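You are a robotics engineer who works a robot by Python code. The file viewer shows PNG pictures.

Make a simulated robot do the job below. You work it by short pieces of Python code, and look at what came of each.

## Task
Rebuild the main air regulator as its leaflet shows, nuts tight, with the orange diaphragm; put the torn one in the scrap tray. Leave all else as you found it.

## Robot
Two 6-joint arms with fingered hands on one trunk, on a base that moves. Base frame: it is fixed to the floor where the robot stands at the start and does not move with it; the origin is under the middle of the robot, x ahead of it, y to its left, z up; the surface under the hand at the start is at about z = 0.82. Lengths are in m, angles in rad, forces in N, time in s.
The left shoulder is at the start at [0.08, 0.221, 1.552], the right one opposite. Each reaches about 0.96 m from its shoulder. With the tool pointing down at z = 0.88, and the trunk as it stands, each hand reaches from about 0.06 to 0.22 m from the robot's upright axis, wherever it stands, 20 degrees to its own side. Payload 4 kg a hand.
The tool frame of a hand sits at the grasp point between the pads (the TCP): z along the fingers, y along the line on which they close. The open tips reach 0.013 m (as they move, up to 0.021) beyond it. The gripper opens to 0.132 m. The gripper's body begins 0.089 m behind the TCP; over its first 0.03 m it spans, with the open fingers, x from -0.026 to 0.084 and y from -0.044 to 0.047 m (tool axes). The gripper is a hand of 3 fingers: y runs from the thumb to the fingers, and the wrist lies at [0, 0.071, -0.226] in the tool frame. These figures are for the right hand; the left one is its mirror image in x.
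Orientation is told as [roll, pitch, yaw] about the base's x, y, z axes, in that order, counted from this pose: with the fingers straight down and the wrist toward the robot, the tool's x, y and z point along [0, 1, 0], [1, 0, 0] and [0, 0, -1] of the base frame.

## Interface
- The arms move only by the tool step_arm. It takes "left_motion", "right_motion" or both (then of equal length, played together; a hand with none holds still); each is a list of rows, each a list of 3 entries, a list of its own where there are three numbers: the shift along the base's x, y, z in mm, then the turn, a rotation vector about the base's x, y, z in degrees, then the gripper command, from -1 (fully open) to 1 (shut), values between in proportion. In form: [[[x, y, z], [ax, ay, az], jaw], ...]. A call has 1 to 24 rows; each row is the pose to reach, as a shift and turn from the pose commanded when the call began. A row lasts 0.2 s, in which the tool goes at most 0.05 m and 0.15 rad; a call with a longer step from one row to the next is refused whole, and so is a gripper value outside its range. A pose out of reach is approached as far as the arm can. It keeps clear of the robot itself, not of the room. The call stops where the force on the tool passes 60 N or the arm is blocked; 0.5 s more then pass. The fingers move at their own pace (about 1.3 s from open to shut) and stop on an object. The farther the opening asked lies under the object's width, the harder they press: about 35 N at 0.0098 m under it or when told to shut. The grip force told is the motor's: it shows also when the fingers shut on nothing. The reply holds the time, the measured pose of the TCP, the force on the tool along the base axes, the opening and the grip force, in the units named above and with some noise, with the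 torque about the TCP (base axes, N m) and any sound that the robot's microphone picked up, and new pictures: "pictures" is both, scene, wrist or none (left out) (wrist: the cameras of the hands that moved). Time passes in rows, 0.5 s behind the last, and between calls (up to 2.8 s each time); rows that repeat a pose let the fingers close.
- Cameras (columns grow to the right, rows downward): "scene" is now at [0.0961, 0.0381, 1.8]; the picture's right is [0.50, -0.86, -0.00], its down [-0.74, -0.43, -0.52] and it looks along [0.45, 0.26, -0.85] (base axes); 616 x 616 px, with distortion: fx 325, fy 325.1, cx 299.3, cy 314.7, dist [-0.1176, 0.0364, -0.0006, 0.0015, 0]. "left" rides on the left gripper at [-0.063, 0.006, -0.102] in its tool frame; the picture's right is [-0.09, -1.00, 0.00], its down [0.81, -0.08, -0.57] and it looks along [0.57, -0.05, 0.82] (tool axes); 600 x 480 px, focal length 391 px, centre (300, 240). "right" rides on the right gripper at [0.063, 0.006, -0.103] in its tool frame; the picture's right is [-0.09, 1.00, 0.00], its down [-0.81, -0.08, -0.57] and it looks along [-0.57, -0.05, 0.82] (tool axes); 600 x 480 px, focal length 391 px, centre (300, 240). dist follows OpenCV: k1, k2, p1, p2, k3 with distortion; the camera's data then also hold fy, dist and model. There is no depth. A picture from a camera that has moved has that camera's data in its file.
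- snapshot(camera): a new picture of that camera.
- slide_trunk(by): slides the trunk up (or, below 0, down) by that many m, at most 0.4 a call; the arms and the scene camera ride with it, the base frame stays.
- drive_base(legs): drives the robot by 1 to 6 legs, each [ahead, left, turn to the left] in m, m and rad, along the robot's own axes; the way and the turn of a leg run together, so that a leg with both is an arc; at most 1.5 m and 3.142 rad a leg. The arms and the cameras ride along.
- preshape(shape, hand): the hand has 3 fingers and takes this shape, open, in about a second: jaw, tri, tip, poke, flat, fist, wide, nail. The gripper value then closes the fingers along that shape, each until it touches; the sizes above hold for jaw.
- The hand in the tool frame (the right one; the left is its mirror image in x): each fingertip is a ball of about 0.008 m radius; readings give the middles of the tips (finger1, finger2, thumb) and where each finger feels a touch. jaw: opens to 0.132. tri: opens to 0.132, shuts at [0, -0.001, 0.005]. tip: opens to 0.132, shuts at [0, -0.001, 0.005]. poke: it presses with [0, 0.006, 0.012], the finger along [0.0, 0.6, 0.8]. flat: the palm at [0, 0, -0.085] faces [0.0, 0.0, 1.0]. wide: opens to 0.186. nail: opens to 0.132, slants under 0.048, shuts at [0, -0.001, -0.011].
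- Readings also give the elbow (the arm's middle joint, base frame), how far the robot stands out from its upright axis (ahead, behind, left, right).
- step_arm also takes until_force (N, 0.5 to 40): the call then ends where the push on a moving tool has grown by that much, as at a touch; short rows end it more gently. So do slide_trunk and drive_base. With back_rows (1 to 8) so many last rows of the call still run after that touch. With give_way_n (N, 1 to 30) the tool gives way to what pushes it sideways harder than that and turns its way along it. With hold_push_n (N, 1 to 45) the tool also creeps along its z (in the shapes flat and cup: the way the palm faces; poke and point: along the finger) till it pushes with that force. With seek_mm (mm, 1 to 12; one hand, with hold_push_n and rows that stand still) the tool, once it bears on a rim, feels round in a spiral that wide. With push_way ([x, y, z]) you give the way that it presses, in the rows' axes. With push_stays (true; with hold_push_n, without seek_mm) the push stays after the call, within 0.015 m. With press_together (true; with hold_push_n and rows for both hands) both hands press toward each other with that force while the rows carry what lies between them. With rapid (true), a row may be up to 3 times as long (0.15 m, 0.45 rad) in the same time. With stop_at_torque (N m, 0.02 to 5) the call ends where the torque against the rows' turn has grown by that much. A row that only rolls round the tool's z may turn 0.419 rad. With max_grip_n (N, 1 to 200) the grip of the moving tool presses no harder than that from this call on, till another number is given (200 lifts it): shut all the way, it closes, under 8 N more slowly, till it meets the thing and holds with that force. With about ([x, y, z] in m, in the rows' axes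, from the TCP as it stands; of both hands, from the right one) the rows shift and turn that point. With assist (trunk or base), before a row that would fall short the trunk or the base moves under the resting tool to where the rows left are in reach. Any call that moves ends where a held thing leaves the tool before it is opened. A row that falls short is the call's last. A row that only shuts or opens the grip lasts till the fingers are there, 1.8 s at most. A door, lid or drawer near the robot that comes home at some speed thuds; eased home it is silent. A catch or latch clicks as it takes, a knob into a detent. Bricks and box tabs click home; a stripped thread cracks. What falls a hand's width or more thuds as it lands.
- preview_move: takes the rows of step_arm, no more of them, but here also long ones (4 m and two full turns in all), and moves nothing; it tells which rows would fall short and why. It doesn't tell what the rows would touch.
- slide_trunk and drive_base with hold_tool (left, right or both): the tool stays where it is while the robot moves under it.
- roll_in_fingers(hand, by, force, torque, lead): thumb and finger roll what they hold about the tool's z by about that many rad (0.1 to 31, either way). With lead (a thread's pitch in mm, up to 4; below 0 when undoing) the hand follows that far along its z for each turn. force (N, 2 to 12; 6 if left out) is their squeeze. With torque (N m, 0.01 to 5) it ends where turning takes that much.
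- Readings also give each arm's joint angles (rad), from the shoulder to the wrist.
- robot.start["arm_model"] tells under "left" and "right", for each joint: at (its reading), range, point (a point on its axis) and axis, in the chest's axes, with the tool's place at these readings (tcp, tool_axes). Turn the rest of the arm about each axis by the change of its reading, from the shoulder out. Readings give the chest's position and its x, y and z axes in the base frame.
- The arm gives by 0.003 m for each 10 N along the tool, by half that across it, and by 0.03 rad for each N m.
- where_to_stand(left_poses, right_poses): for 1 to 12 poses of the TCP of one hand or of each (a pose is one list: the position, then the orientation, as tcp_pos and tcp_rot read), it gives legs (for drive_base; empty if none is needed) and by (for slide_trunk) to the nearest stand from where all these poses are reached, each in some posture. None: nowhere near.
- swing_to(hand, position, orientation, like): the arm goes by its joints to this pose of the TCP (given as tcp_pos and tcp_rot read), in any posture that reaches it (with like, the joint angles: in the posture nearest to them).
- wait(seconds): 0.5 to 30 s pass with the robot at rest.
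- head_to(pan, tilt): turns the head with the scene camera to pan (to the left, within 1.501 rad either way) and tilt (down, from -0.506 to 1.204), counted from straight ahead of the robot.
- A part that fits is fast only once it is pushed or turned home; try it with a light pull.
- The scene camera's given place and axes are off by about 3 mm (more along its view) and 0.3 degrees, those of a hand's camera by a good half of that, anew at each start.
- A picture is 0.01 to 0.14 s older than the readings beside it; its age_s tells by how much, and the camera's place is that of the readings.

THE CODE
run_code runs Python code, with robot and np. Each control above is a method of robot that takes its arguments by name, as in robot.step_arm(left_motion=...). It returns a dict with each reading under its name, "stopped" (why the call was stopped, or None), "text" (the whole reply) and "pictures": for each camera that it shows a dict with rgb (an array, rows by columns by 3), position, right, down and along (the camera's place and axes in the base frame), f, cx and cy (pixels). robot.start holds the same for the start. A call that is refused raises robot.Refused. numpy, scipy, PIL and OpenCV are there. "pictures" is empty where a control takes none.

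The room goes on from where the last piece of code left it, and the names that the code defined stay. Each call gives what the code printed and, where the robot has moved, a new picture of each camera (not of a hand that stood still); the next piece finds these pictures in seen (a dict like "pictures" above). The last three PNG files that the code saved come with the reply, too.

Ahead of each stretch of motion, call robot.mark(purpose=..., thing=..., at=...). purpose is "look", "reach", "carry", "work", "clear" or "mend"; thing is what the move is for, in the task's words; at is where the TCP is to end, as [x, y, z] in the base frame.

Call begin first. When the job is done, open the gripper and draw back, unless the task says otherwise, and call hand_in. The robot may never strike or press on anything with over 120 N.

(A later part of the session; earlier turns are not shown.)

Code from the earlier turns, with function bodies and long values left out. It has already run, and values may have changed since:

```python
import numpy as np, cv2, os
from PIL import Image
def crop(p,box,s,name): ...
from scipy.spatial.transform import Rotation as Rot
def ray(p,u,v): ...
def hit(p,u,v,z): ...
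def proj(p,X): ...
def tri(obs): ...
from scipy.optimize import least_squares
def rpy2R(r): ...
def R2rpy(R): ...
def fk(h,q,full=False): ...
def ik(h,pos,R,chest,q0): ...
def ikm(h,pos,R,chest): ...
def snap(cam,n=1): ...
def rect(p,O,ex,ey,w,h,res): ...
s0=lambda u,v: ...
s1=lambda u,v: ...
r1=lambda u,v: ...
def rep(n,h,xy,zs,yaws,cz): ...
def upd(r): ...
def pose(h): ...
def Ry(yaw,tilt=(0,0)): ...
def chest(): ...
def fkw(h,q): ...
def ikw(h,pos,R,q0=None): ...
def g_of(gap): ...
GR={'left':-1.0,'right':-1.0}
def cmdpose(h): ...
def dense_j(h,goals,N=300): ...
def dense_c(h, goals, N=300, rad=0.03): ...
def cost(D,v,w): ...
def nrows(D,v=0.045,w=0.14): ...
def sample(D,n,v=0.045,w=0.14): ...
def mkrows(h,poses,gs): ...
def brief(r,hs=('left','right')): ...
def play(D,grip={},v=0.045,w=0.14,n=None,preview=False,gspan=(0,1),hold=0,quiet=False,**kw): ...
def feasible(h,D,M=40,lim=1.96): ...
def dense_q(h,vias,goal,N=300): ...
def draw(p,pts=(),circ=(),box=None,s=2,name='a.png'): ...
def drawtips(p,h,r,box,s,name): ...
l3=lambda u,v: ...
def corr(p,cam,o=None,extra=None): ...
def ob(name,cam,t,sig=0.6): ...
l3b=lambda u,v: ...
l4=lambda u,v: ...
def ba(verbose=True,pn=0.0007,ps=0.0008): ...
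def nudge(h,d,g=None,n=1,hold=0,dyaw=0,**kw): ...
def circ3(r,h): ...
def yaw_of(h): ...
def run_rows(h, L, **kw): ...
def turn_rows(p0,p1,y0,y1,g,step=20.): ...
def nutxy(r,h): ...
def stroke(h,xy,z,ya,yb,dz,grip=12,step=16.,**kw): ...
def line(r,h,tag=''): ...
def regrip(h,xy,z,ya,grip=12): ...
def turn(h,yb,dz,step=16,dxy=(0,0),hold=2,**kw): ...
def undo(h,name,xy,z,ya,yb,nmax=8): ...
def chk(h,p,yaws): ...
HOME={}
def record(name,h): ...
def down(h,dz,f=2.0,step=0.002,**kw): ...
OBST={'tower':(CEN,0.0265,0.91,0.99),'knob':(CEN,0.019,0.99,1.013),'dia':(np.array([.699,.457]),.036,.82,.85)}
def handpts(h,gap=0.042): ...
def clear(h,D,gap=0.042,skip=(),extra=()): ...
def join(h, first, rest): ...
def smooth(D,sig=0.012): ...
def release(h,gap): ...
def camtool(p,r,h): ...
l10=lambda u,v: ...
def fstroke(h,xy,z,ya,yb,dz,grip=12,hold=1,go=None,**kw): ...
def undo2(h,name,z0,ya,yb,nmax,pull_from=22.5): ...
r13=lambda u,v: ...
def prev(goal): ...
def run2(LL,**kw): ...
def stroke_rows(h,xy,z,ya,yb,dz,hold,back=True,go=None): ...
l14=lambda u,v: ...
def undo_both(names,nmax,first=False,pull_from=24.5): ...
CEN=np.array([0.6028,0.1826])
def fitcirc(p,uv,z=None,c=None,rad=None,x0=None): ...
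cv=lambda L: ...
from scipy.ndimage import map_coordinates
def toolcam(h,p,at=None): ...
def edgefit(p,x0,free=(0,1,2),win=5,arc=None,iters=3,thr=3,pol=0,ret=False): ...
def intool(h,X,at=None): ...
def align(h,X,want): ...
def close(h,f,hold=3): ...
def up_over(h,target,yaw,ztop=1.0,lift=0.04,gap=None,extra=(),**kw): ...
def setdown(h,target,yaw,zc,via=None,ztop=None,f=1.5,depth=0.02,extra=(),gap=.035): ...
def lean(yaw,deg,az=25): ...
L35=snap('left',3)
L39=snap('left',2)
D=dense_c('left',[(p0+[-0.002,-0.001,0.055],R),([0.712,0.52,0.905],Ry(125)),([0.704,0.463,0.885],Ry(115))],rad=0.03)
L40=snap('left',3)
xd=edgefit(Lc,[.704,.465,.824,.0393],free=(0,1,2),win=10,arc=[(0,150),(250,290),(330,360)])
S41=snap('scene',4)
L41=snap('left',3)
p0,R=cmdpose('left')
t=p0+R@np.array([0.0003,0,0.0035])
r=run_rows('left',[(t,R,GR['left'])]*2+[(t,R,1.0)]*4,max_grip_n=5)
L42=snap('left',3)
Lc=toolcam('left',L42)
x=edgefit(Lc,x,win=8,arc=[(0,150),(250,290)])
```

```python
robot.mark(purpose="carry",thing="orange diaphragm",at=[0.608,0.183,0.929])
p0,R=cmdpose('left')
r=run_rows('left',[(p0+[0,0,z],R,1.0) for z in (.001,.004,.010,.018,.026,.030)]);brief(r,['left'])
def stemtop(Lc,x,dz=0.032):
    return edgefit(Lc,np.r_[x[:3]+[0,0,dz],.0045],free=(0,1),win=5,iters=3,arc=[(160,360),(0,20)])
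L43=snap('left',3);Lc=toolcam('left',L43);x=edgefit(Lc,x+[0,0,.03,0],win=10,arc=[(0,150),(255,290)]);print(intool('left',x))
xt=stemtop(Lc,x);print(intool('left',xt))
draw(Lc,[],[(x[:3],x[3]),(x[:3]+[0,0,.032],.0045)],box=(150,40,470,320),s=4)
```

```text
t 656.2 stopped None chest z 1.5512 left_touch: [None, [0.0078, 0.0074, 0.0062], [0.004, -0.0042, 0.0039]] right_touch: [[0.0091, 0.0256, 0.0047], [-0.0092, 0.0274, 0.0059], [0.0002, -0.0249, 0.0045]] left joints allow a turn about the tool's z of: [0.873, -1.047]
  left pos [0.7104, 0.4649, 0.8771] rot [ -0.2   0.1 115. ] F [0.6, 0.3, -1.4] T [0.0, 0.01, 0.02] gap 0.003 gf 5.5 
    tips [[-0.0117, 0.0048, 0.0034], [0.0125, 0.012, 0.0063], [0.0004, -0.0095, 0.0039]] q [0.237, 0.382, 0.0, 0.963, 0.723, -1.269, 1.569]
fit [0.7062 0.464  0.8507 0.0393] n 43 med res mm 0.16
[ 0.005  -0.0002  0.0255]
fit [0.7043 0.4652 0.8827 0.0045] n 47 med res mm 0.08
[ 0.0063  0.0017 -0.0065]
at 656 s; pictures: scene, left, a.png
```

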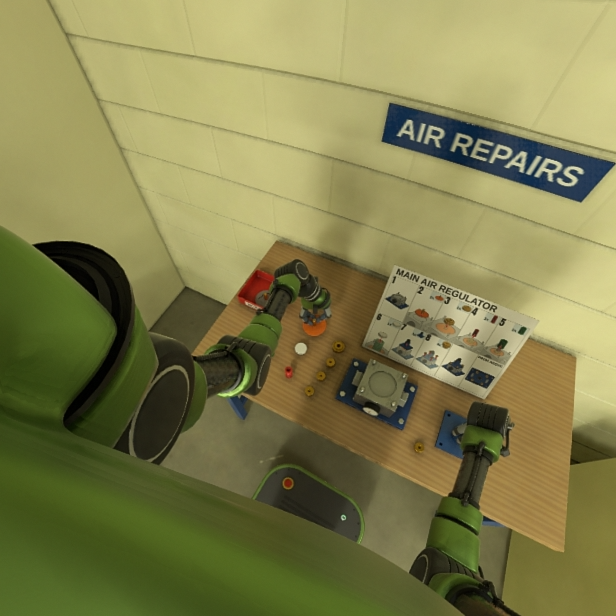

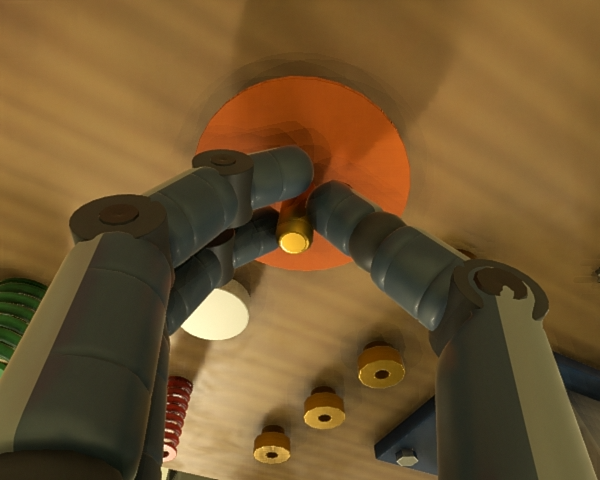

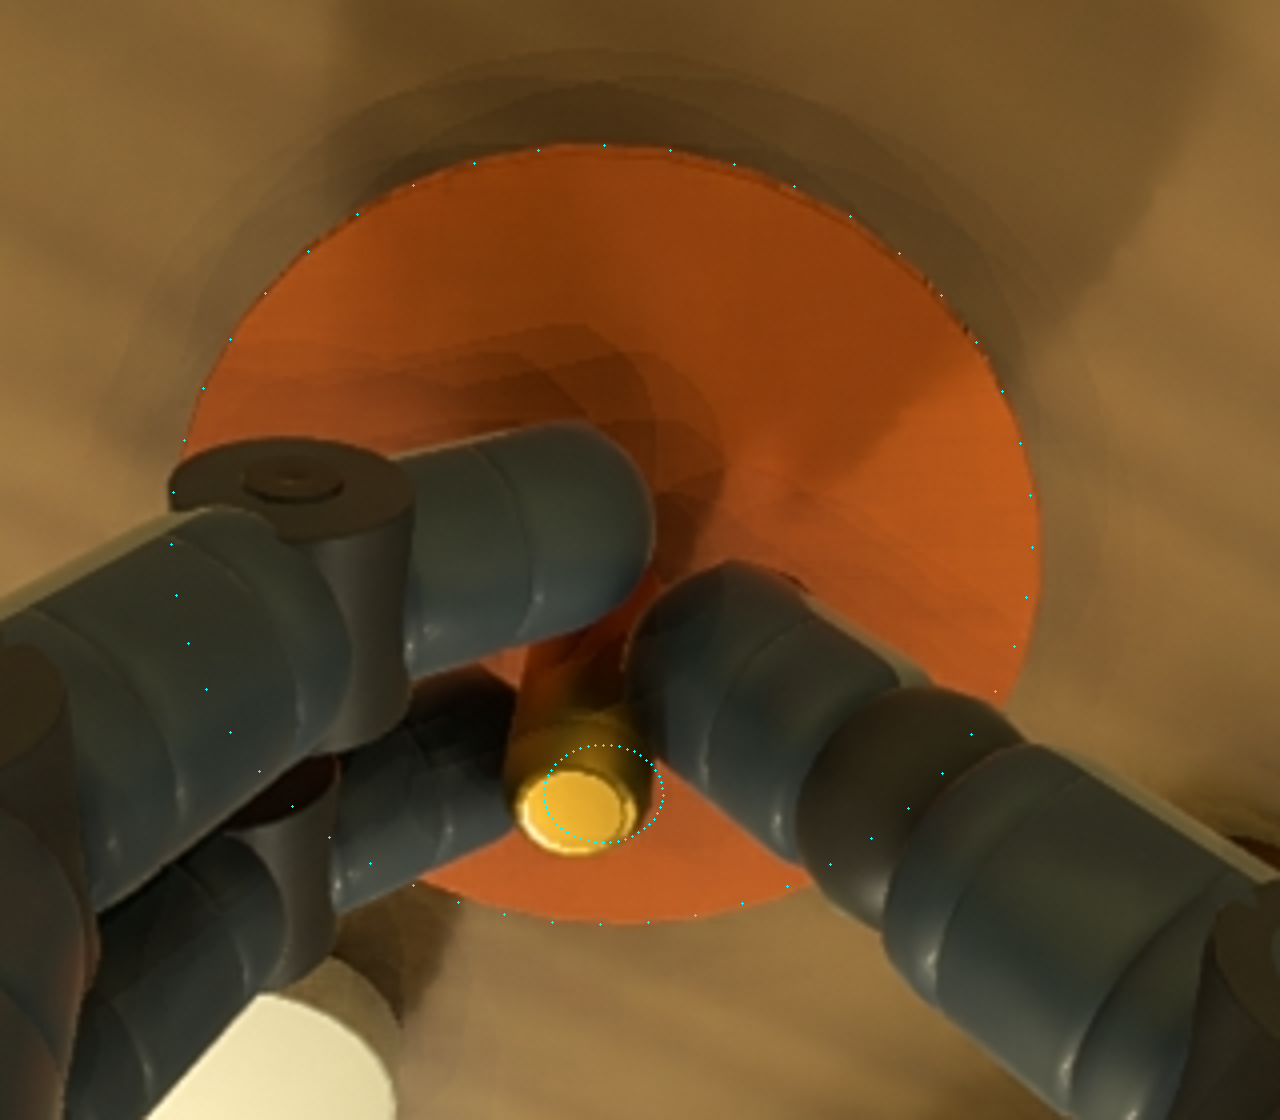

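```python
def edgepts(p,P3,win,arc=None,thr=3,pol=0,feat=None):
    im=cv2.GaussianBlur(p['rgb'].astype(np.float32),(0,0),0.6)
    if feat is not None: im=feat(im)[...,None].repeat(3,2)
    uv=proj(p,P3);tn=np.roll(uv,-1,0)-np.roll(uv,1,0);n=np.c_[tn[:,1],-tn[:,0]];n/=np.linalg.norm(n,axis=1)[:,None];n*=np.sign(((uv-uv.mean(0))*n).sum(1))[:,None]
    ts=np.arange(-win-0.5,win+0.51,0.25);pts=[]
    for k in range(len(uv)):
        ang=np.degrees(np.arctan2(-(uv[k,1]-uv[:,1].mean()),uv[k,0]-uv[:,0].mean()))%360
        if arc is not None and not any(lo<=ang<=hi for lo,hi in arc): continue
        S=uv[k]+ts[:,None]*n[k]
        if S.min()<1 or S[:,0].max()>598 or S[:,1].max()>478: continue
        pr=np.stack([map_coordinates(im[...,c],[S[:,1],S[:,0]],order=1) for c in range(3)],1);df=pr[4:]-pr[:-4];g=np.linalg.norm(df,axis=1)
        if pol: g=np.maximum(0,pol*df.sum(1)/1.7)
        j=g.argmax()
        if g[j]>thr and 0<j<len(g)-1: pts.append(uv[k]+ts[j+2]*n[k])
    return np.array(pts)
AA=np.linspace(0,2*np.pi,120,endpoint=False)
def ring(x,dz,rad):
    n=np.r_[x[3:5],1.];n/=np.linalg.norm(n);a=np.cross([0,1,0],n);a/=np.linalg.norm(a);b=np.cross(n,a)
    return x[:3]+dz*n+rad*(np.outer(np.cos(AA),a)+np.outer(np.sin(AA),b)),n
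def bodyfit(p,x0,rings,win=8,iters=3,tiltprior=0.15,zprior=None):
    # rings: (dz,rad,arc,pol); x = centre xyz, axis slope x,y
    x=np.array(x0,float);o=np.array(p['position'])
    for it in range(iters):
        w=win if it==0 else max(1.5,win/2/it)
        E=[edgepts(p,ring(x,dz,rad)[0],min(w,rad*1200),arc,pol=pol) for dz,rad,arc,pol in rings];RD=[np.array([ray(p,u,v) for u,v in e]) for e in E]
        def f(y):
            res=[];n=ring(y,0,1)[1]
            for (dz,rad,arc,pol),d in zip(rings,RD):
                if len(d)==0: continue
                c=y[:3]+dz*n;t=((c-o)@n)/(d@n);res+=list((np.linalg.norm(o+t[:,None]*d-c,axis=1)-rad)*1000)
            res+=list(y[3:5]/tiltprior*0.25)
            if zprior: res+=[(y[2]-zprior[0])/zprior[1]*0.25]
            return np.array(res)
        s=least_squares(f,x,x_scale=[1e-3]*3+[.02]*2,loss='cauchy',f_scale=0.25);x=s.x
    print('body',x[:3],'tilt deg',np.degrees(x[3:5]).round(1),'n',[len(e) for e in E],'med',np.median(np.abs(s.fun)).round(2))
    return x
def drawrings(p,items,box,s=4,name='a.png',pts=()):
    im=np.array(Image.fromarray(p['rgb']).crop(box).resize((int((box[2]-box[0])*s),int((box[3]-box[1])*s)),Image.BICUBIC))
    for j,(x,rings) in enumerate(items):
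        x=np.r_[x[:3],x[3:5] if len(x)==5 else [0,0]]
        for rg in rings:
            for u in (proj(p,ring(x,rg[0],rg[1])[0][::2])+.5-box[:2])*s-.5: cv2.circle(im,(int(round(u[0])),int(round(u[1]))),1,[(0,255,255),(255,0,255),(255,255,0)][j%3],-1)
    Image.fromarray(im).save(name)
DIA=[(0,.0393,[(0,150),(255,290)],0),(.032,.0044,[(160,360),(0,20)],0)]
x0=bodyfit(toolcam('left',L42,(cmdpose('left')[0]-[0,0,.03],Ry(115))),np.r_[.705,.4646,.8218,0,0],DIA)
xb=bodyfit(Lc,np.r_[x[:3],(xt[:2]-x[:2])/.032],DIA)
def level(h,xb,yaw):
    # hand orientation that makes the held body's axis vertical, and the body's centre in the tool
    p0,R=cmdpose(h);n=R.T@ring(xb,0,1)[1];c=R.T@(xb[:3]-p0);R1=Ry(yaw);m=R1@n;ax=np.cross(m,[0,0,1])
    return Rot.from_rotvec(ax/max(np.linalg.norm(ax),1e-9)*np.arcsin(np.linalg.norm(ax))).as_matrix()@R1,c
Rl,cd=level('left',xb,100);print(np.degrees(R2rpy(Rl)),cd)
drawrings(Lc,[(xb,DIA)],(150,40,470,320))
# stud tips relative to the recess, from the earlier clear view
Lq=toolcam('left',L35,(np.array([0.6015,0.1815,0.962]),Ry(100)))
crop(L35,(340,20,500,290),4,'b.png')
```

```text
body [0.7049 0.4646 0.8217] tilt deg [0.2 0.3] n [57, 73] med 0.07
body [0.7066 0.4646 0.8521] tilt deg [-2.9  1.9] n [49, 74] med 0.12
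[ 1.769  -2.9474 99.9545] [0.0044 0.0002 0.024 ]
at 656 s; pictures: a.png, b.png
```

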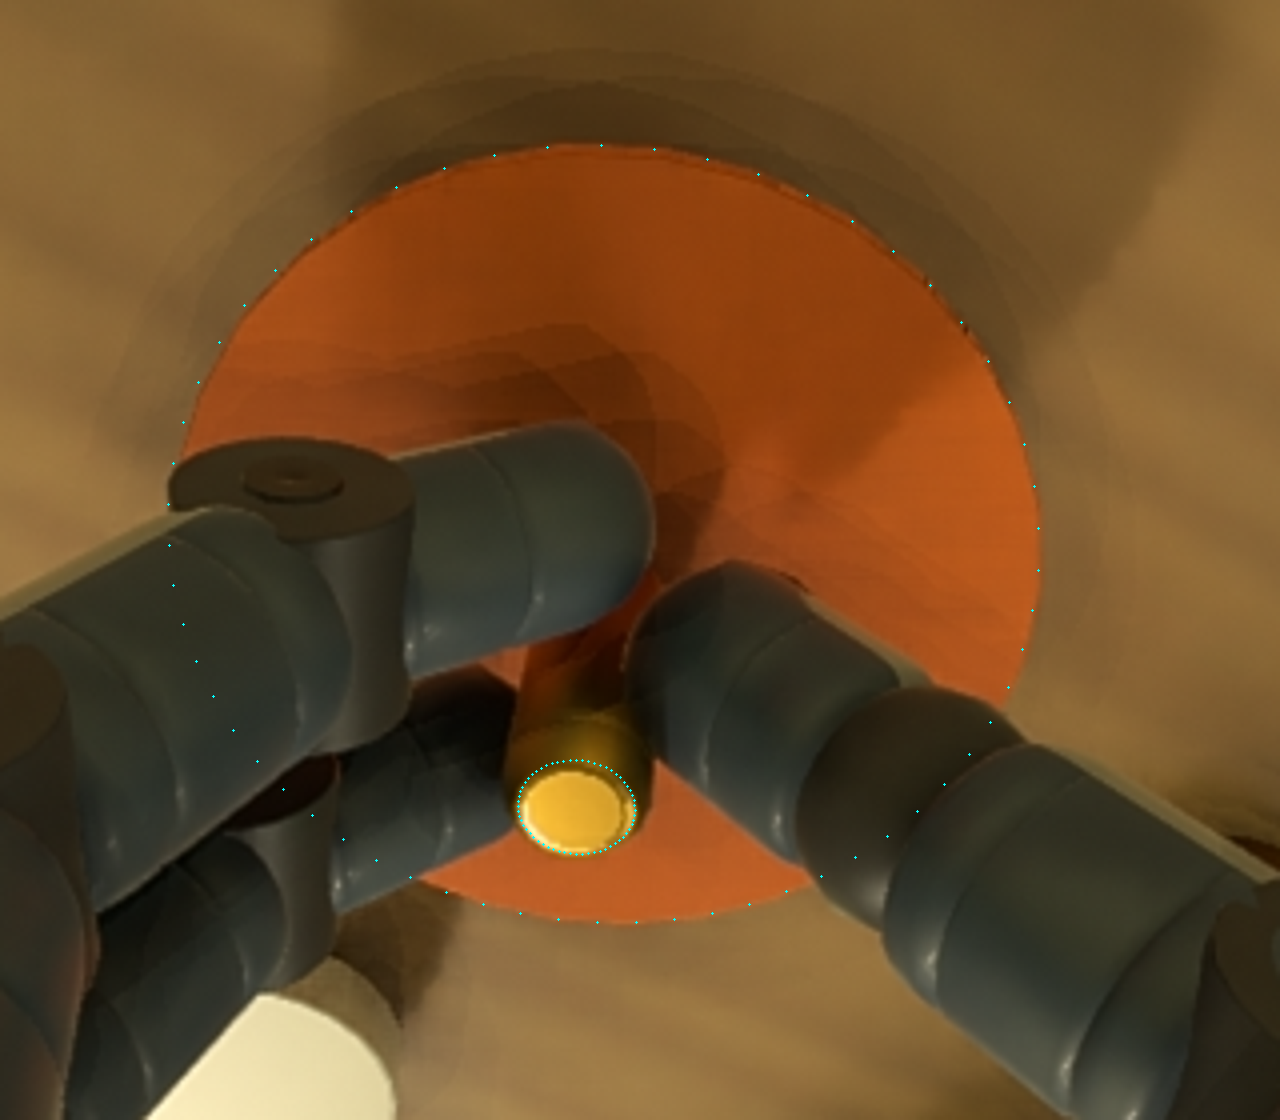

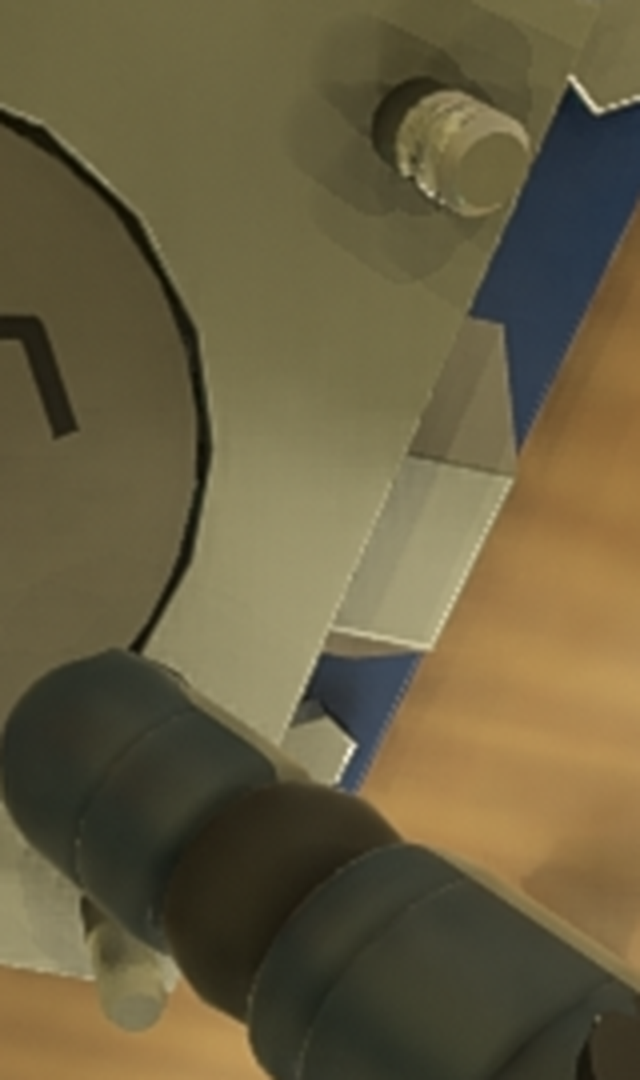

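```python
p0,R=cmdpose('left');REC=np.array([0.6025,0.1828,0.904])
t=REC+[0,0,0.026]-Rl@cd;OBST.pop('dia');OBST.pop('stem')
D=dense_c('left',[(p0+[0,0,0.02],R),([0.64,0.30,0.978],Ry(105)),(t+[0,0,0.022],Rl),(t,Rl)],rad=0.025)
ex_=[(0.0045+0.036*np.cos(a),0.036*np.sin(a),.025,.004) for a in np.linspace(0,6.28,24,endpoint=False)]
clear('left',D,gap=0.0,extra=ex_)
r=play({'left':D},v=0.03)
L44=snap('left',4);Lc=toolcam('left',L44)
xb=bodyfit(Lc,np.r_[t+Rl@cd,0,0],DIA,win=5)
xr=edgefit(Lc,np.r_[REC,.0406],free=(0,1),win=6,arc=[(35,145)])
drawrings(Lc,[(xb,DIA),(xr,[(0,.0406)])],(150,20,500,340))
```

```text
clearance {'table': (0.027, 0.0), 'body': (0.012, 0.99), 'nBL': (0.021, 0.83), 'nBR': (0.024, 0.99), 'nFR': (0.023, 0.99), 'nFL': (0.023, 0.99), 'cap': (0.036, 0.0)}
t 660.0 stopped None chest z 1.5523 left_touch: [None, [0.0085, 0.0063, 0.0048], [0.0039, -0.005, 0.004]] right_touch: [[0.0092, 0.0257, 0.0054], [-0.0087, 0.0264, 0.0049], [0.0, -0.0249, 0.0041]] left joints allow a turn about the tool's z of: [1.222, -0.698]
  left pos [0.608, 0.1809, 0.9554] rot [  1.5  -2.9 100. ] F [0.5, 1.1, -0.5] T [0.03, 0.0, 0.0] gap 0.0049 gf 4.4 
    tips [[-0.0118, 0.0058, 0.0029], [0.0116, 0.0109, 0.0051], [0.0004, -0.0095, 0.0039]] q [-0.394, 0.166, 0.0, 1.51, 0.56, -1.34, 2.112]
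body [0.6022 0.1831 0.9304] tilt deg [ 1.1 -1.5] n [57, 64] med 0.08
fit [0.6025 0.1843 0.904  0.0406] n 25 med res mm 0.15
at 660 s; pictures: scene, left, a.png
```

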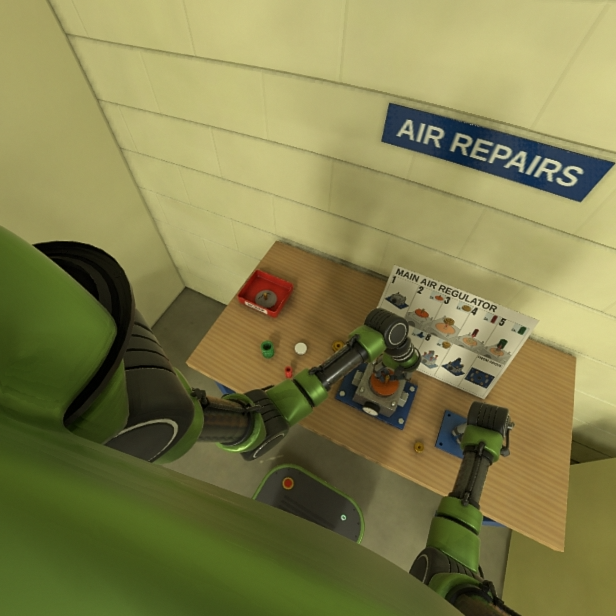

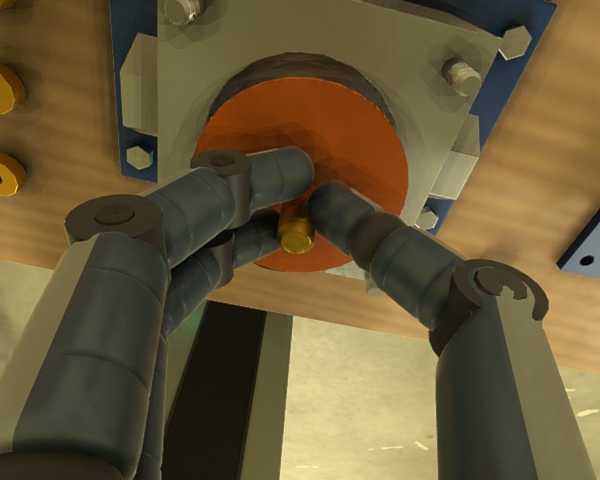

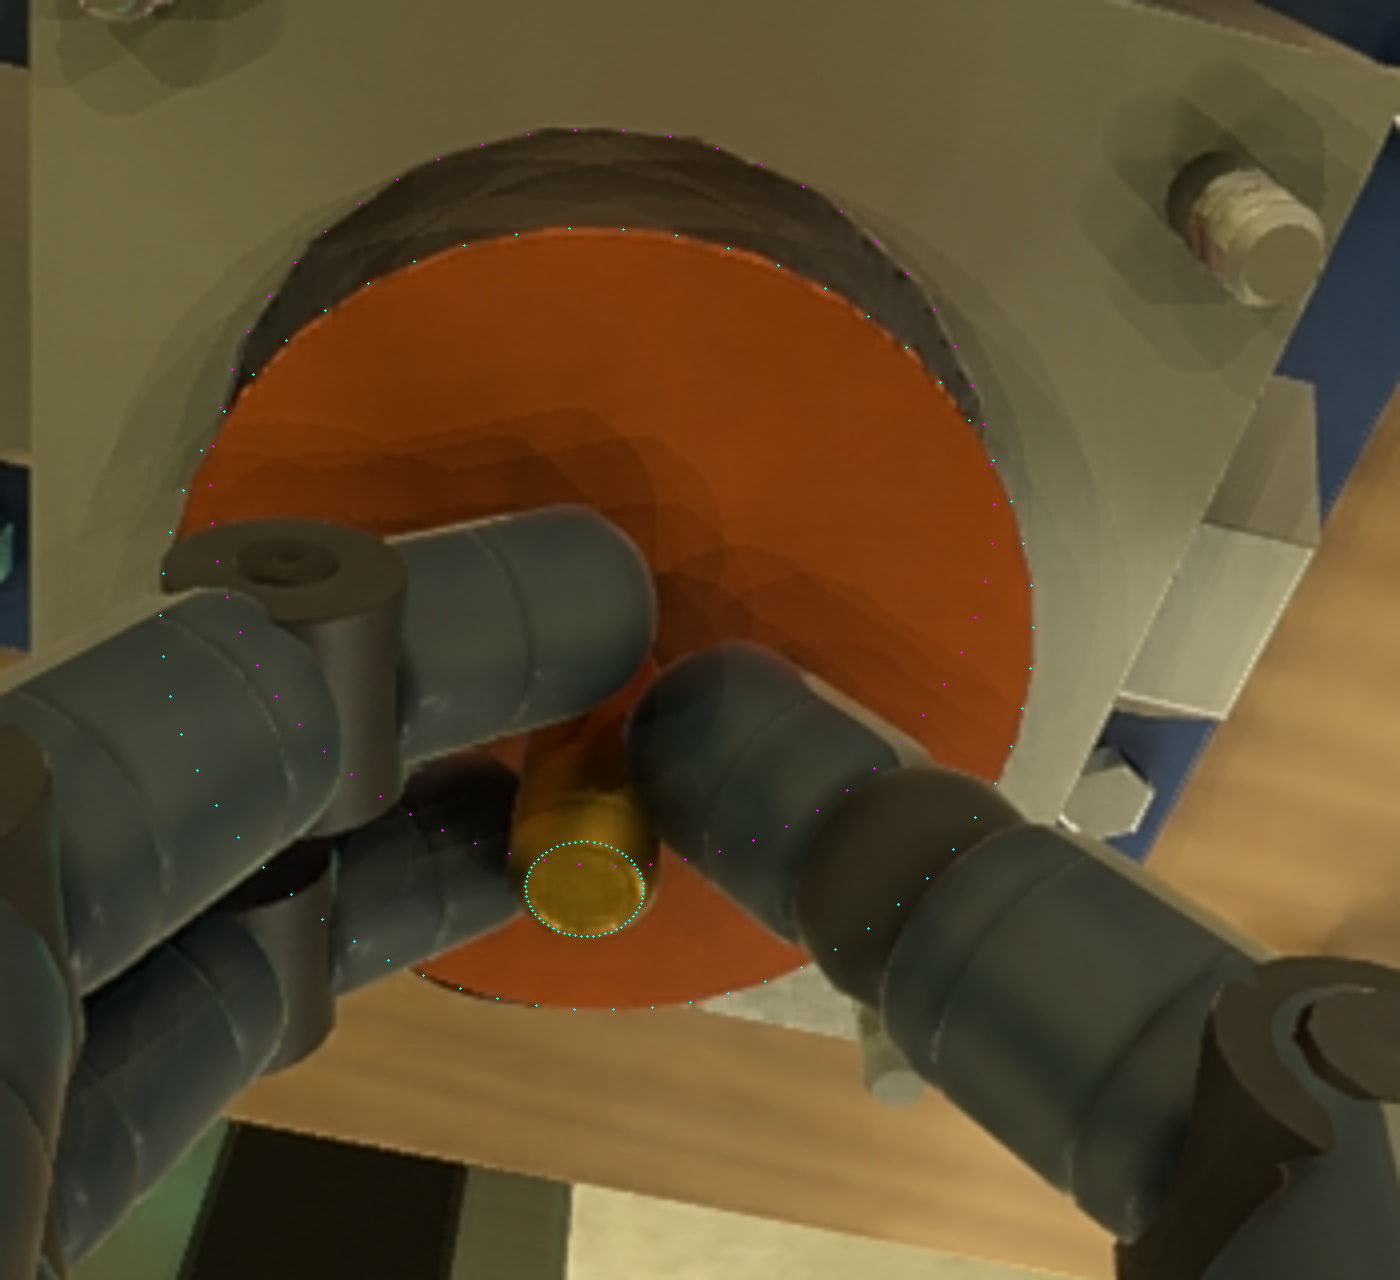

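```python
Rl,cd=level('left',xb,100);print(np.degrees(R2rpy(Rl)),cd)
t=np.r_[xr[:2],0.911]-Rl@cd
r=play({'left':dense_c('left',[(t,Rl)])},v=0.007,quiet=True)
L45=snap('left',4);Lc=toolcam('left',L45)
xb=bodyfit(Lc,np.r_[t+Rl@cd,0,0],DIA,win=4)
xr2=edgefit(Lc,xr,free=(0,1),win=2.5,arc=[(50,130)],pol=1)
drawrings(Lc,[(xb,DIA),(xr2,[(0,.0406)])],(150,40,500,340))
```

```text
[ 0.9102 -1.2856 99.9898] [0.0047 0.0005 0.0236]
body [0.6023 0.1841 0.9106] tilt deg [-0.2  0.2] n [52, 68] med 0.09
fit [0.6031 0.1832 0.904  0.0406] n 17 med res mm 0.14
at 661 s; pictures: scene, left, a.png
```

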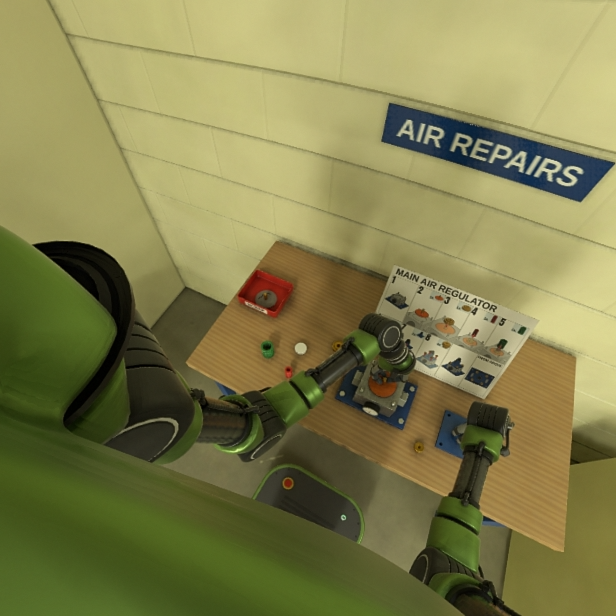

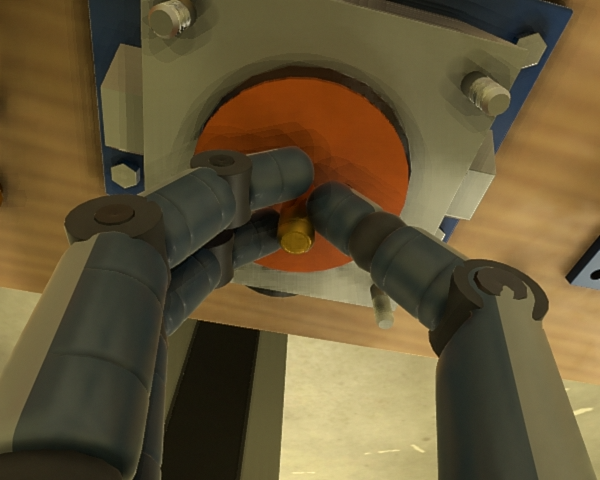

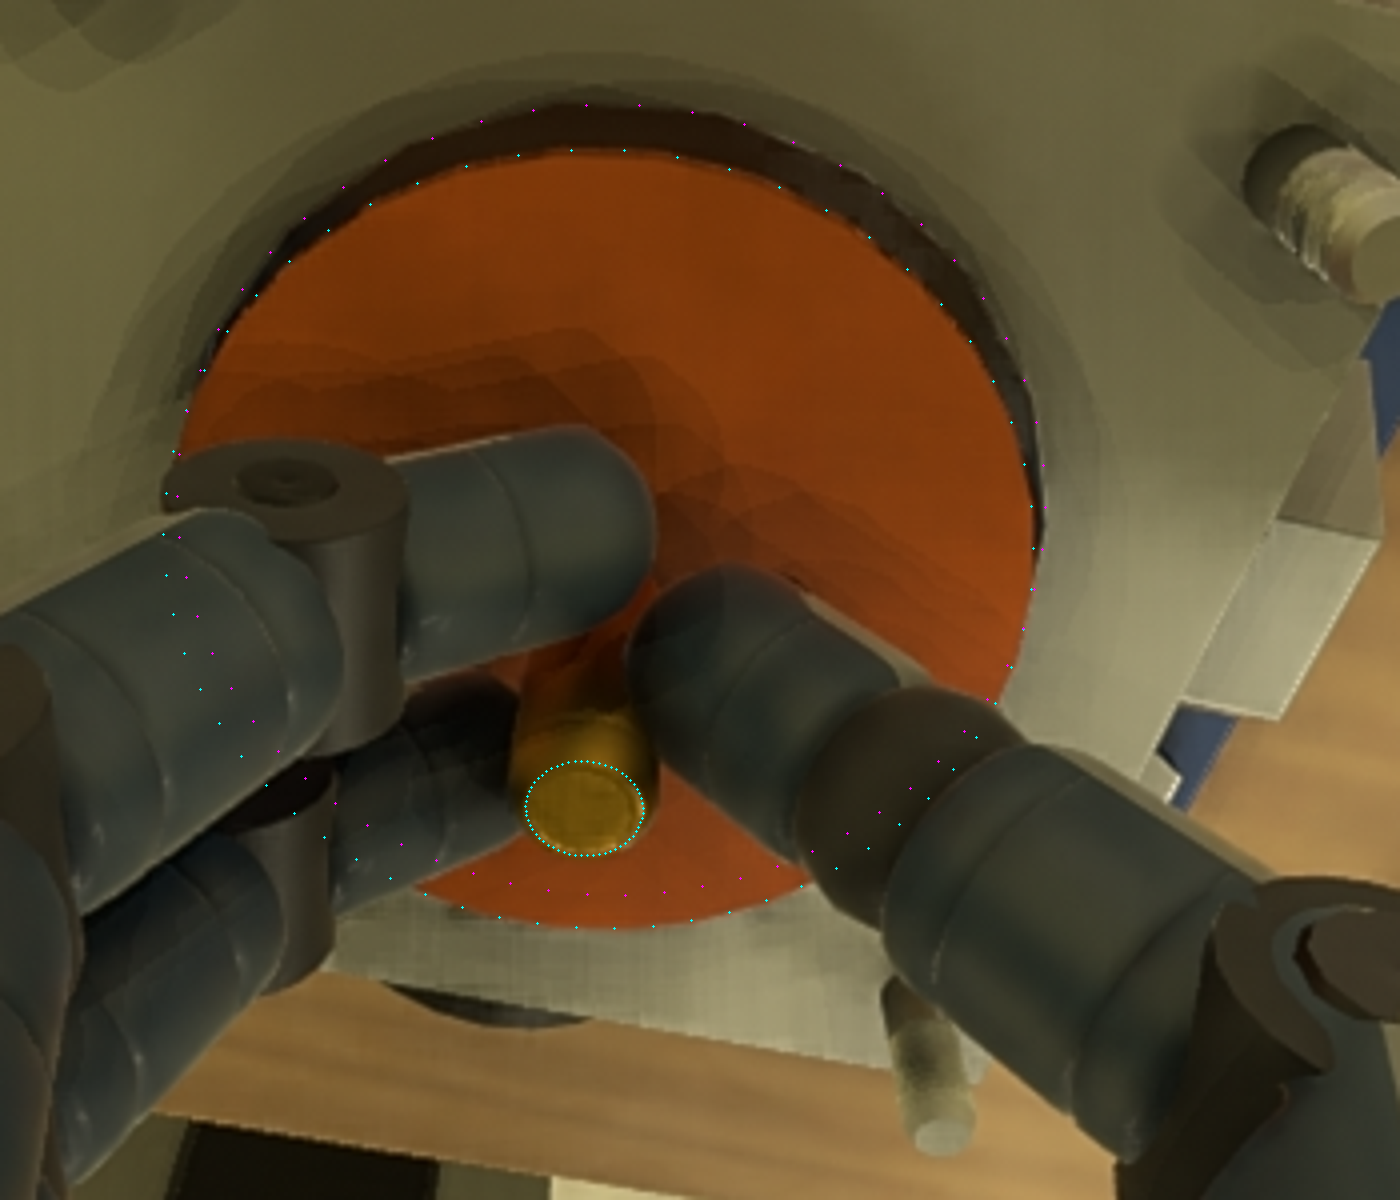

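```python
p0,R=cmdpose('left');d=np.r_[xr2[:2]-xb[:2],0]*0.9
r=run_rows('left',[(p0+d+[0,0,-0.001*(i+1)],R,1.0) for i in range(10)],until_force=1.3);brief(r,['left'])
L46=snap('left',4);Lc=toolcam('left',L46)
xb=bodyfit(Lc,np.r_[cmdpose('left')[0]+R@cd,0,0],DIA,win=4)
crop(L46,(150,40,500,340),4,'a.png')
```

```text
t 663.7 stopped stopped in row 10 (left hand): the force on the tool changed by as much as was asked; the commanded pose now lies on the row's line, as far along as the tool got chest z 1.5523 left_touch: [None, [0.0078, 0.0062, 0.0053], [0.0045, -0.0054, 0.0041]] right_touch: [[0.0087, 0.0267, 0.0049], [-0.009, 0.0276, 0.0055], [-0.0004, -0.0249, 0.0044]] left joints allow a turn about the tool's z of: [1.396, -0.698] stopped in row 10 (left hand): the force on the tool changed by as much as was asked; the commanded pose now lies on the row's line, as far along as the tool got
  left pos [0.6087, 0.184, 0.9287] rot [  0.9  -1.1 100. ] F [0.5, 0.4, 1.2] T [-0.01, -0.03, -0.02] gap 0.0035 gf 5.1 
    tips [[-0.0118, 0.0058, 0.0029], [0.0124, 0.0114, 0.0056], [0.0004, -0.0095, 0.0039]] q [-0.38, 0.155, 0.0, 1.438, 0.6, -1.262, 2.042]
body [0.6048 0.1845 0.9075] tilt deg [1.5 0.4] n [55, 72] med 0.09
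at 664 s; pictures: scene, left, a.png
```

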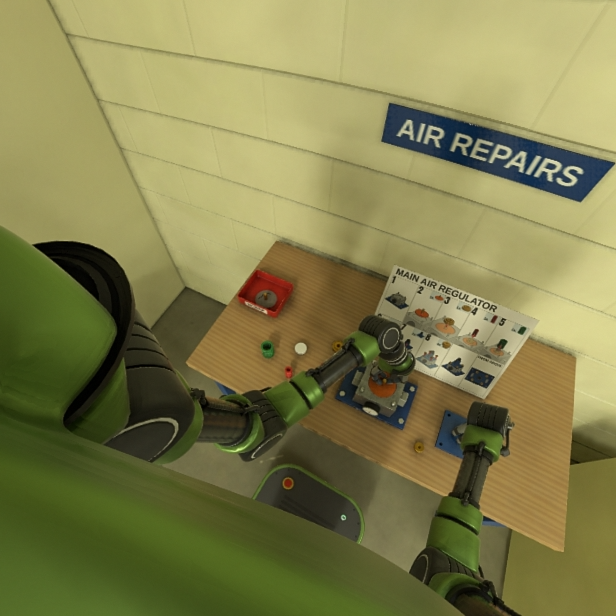

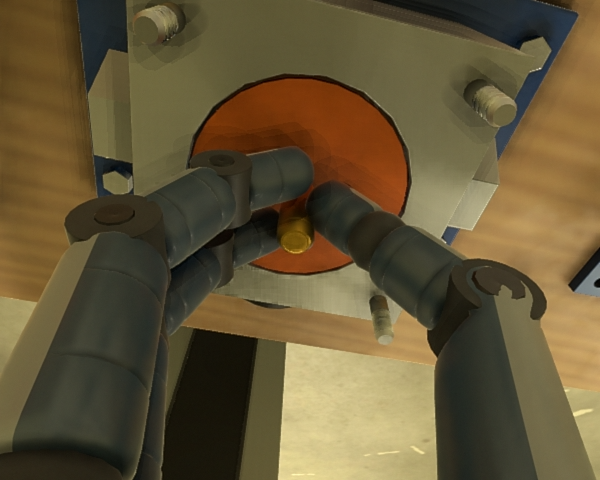

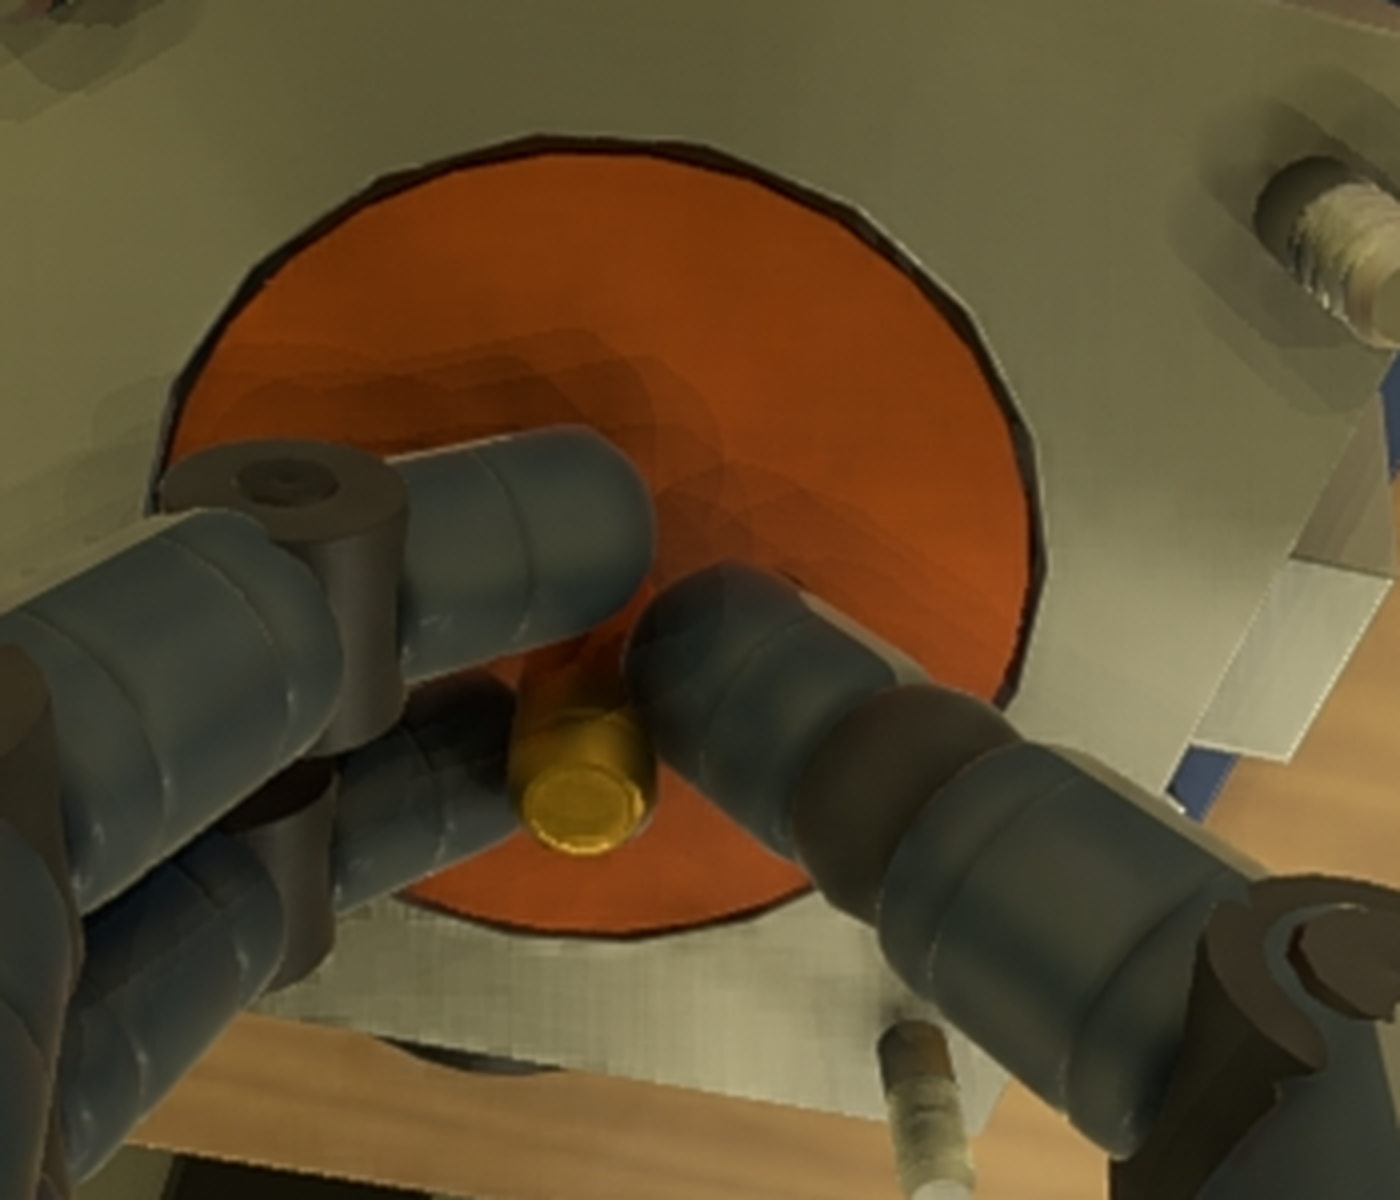

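```python
p0,R=cmdpose('left');OBST['stack']=(CEN,.007,.905,.938)
robot.mark(purpose="clear",thing="orange diaphragm",at=(p0+[0,0,0.04]).round(4).tolist())
r=release('left',0.032)
L47=snap('left',4);Lc=toolcam('left',L47);crop(L47,(150,40,500,340),4,'b.png')
xb=bodyfit(Lc,np.r_[p0+R@cd,0,0],[(0,.0393,[(0,150),(255,290)],-1),DIA[1]],win=3)
xr=edgefit(Lc,np.r_[xb[:3],.0406],free=(0,1,2),win=2.5,arc=[(0,150),(255,290)],pol=1)
robot.mark(purpose="reach",thing="spring seat",at=[0.685,0.358,0.835])
ps=HOME['seat_tab']['cmd'][0]
D=dense_c('left',[(p0+[0,0,0.045],Ry(100)),([0.635,0.275,0.968],Ry(100)),(ps+[0,0,0.07],Ry(100)),(ps+[0,0,0.022],Ry(100))],rad=0.035);clear('left',D,gap=.045)
r=play({'left':D},v=0.035,grip={'left':g_of(0.047)},gspan=(0.3,0.9))
L48=snap('left',3);Lc=toolcam('left',L48)
xs=edgefit(Lc,[.685,.3595,.8302,.0196],free=(0,1,2),win=7,arc=[(0,130),(200,360)]);print(intool('left',xs))
draw(Lc,[],[(xs[:3],xs[3])],box=(150,70,470,320),s=4)
```

```text
body [0.6031 0.1842 0.9045] tilt deg [0.5 0.1] n [57, 73] med 0.09
fit [0.6033 0.1843 0.9054 0.0406] n 43 med res mm 0.11
clearance {'leaflet': (0.033, 0.99), 'table': (0.024, 0.99), 'body': (0.002, 0.0), 'nBL': (0.023, 0.02), 'nBR': (0.028, 0.0), 'nFL': (0.027, 0.0), 'tBL': (0.037, 0.99), 'seat': (0.012, 0.99), 'stack': (0.015, 0.05)}
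t 667.9 stopped None chest z 1.5515 right_touch: [[0.0085, 0.0259, 0.0052], [-0.0093, 0.0269, 0.0049], [-0.0001, -0.0238, 0.0039]] left joints allow a turn about the tool's z of: [1.047, -1.222]
  left pos [0.6854, 0.3574, 0.8545] rot [-0.1  0.1 99.9] F [0.5, 0.8, -0.4] T [0.0, 0.01, 0.02] gap 0.0465 gf 0.1 
    tips [[-0.013, 0.0309, 0.0049], [0.0117, 0.0307, 0.0052], [-0.0001, -0.0318, 0.0049]] q [0.031, 0.333, 0.0, 0.969, 0.728, -1.271, 1.499]
fit [0.686  0.3606 0.8318 0.0196] n 70 med res mm 0.09
[-0.0006  0.002   0.0244]
at 668 s; pictures: scene, left, b.png, a.png
```

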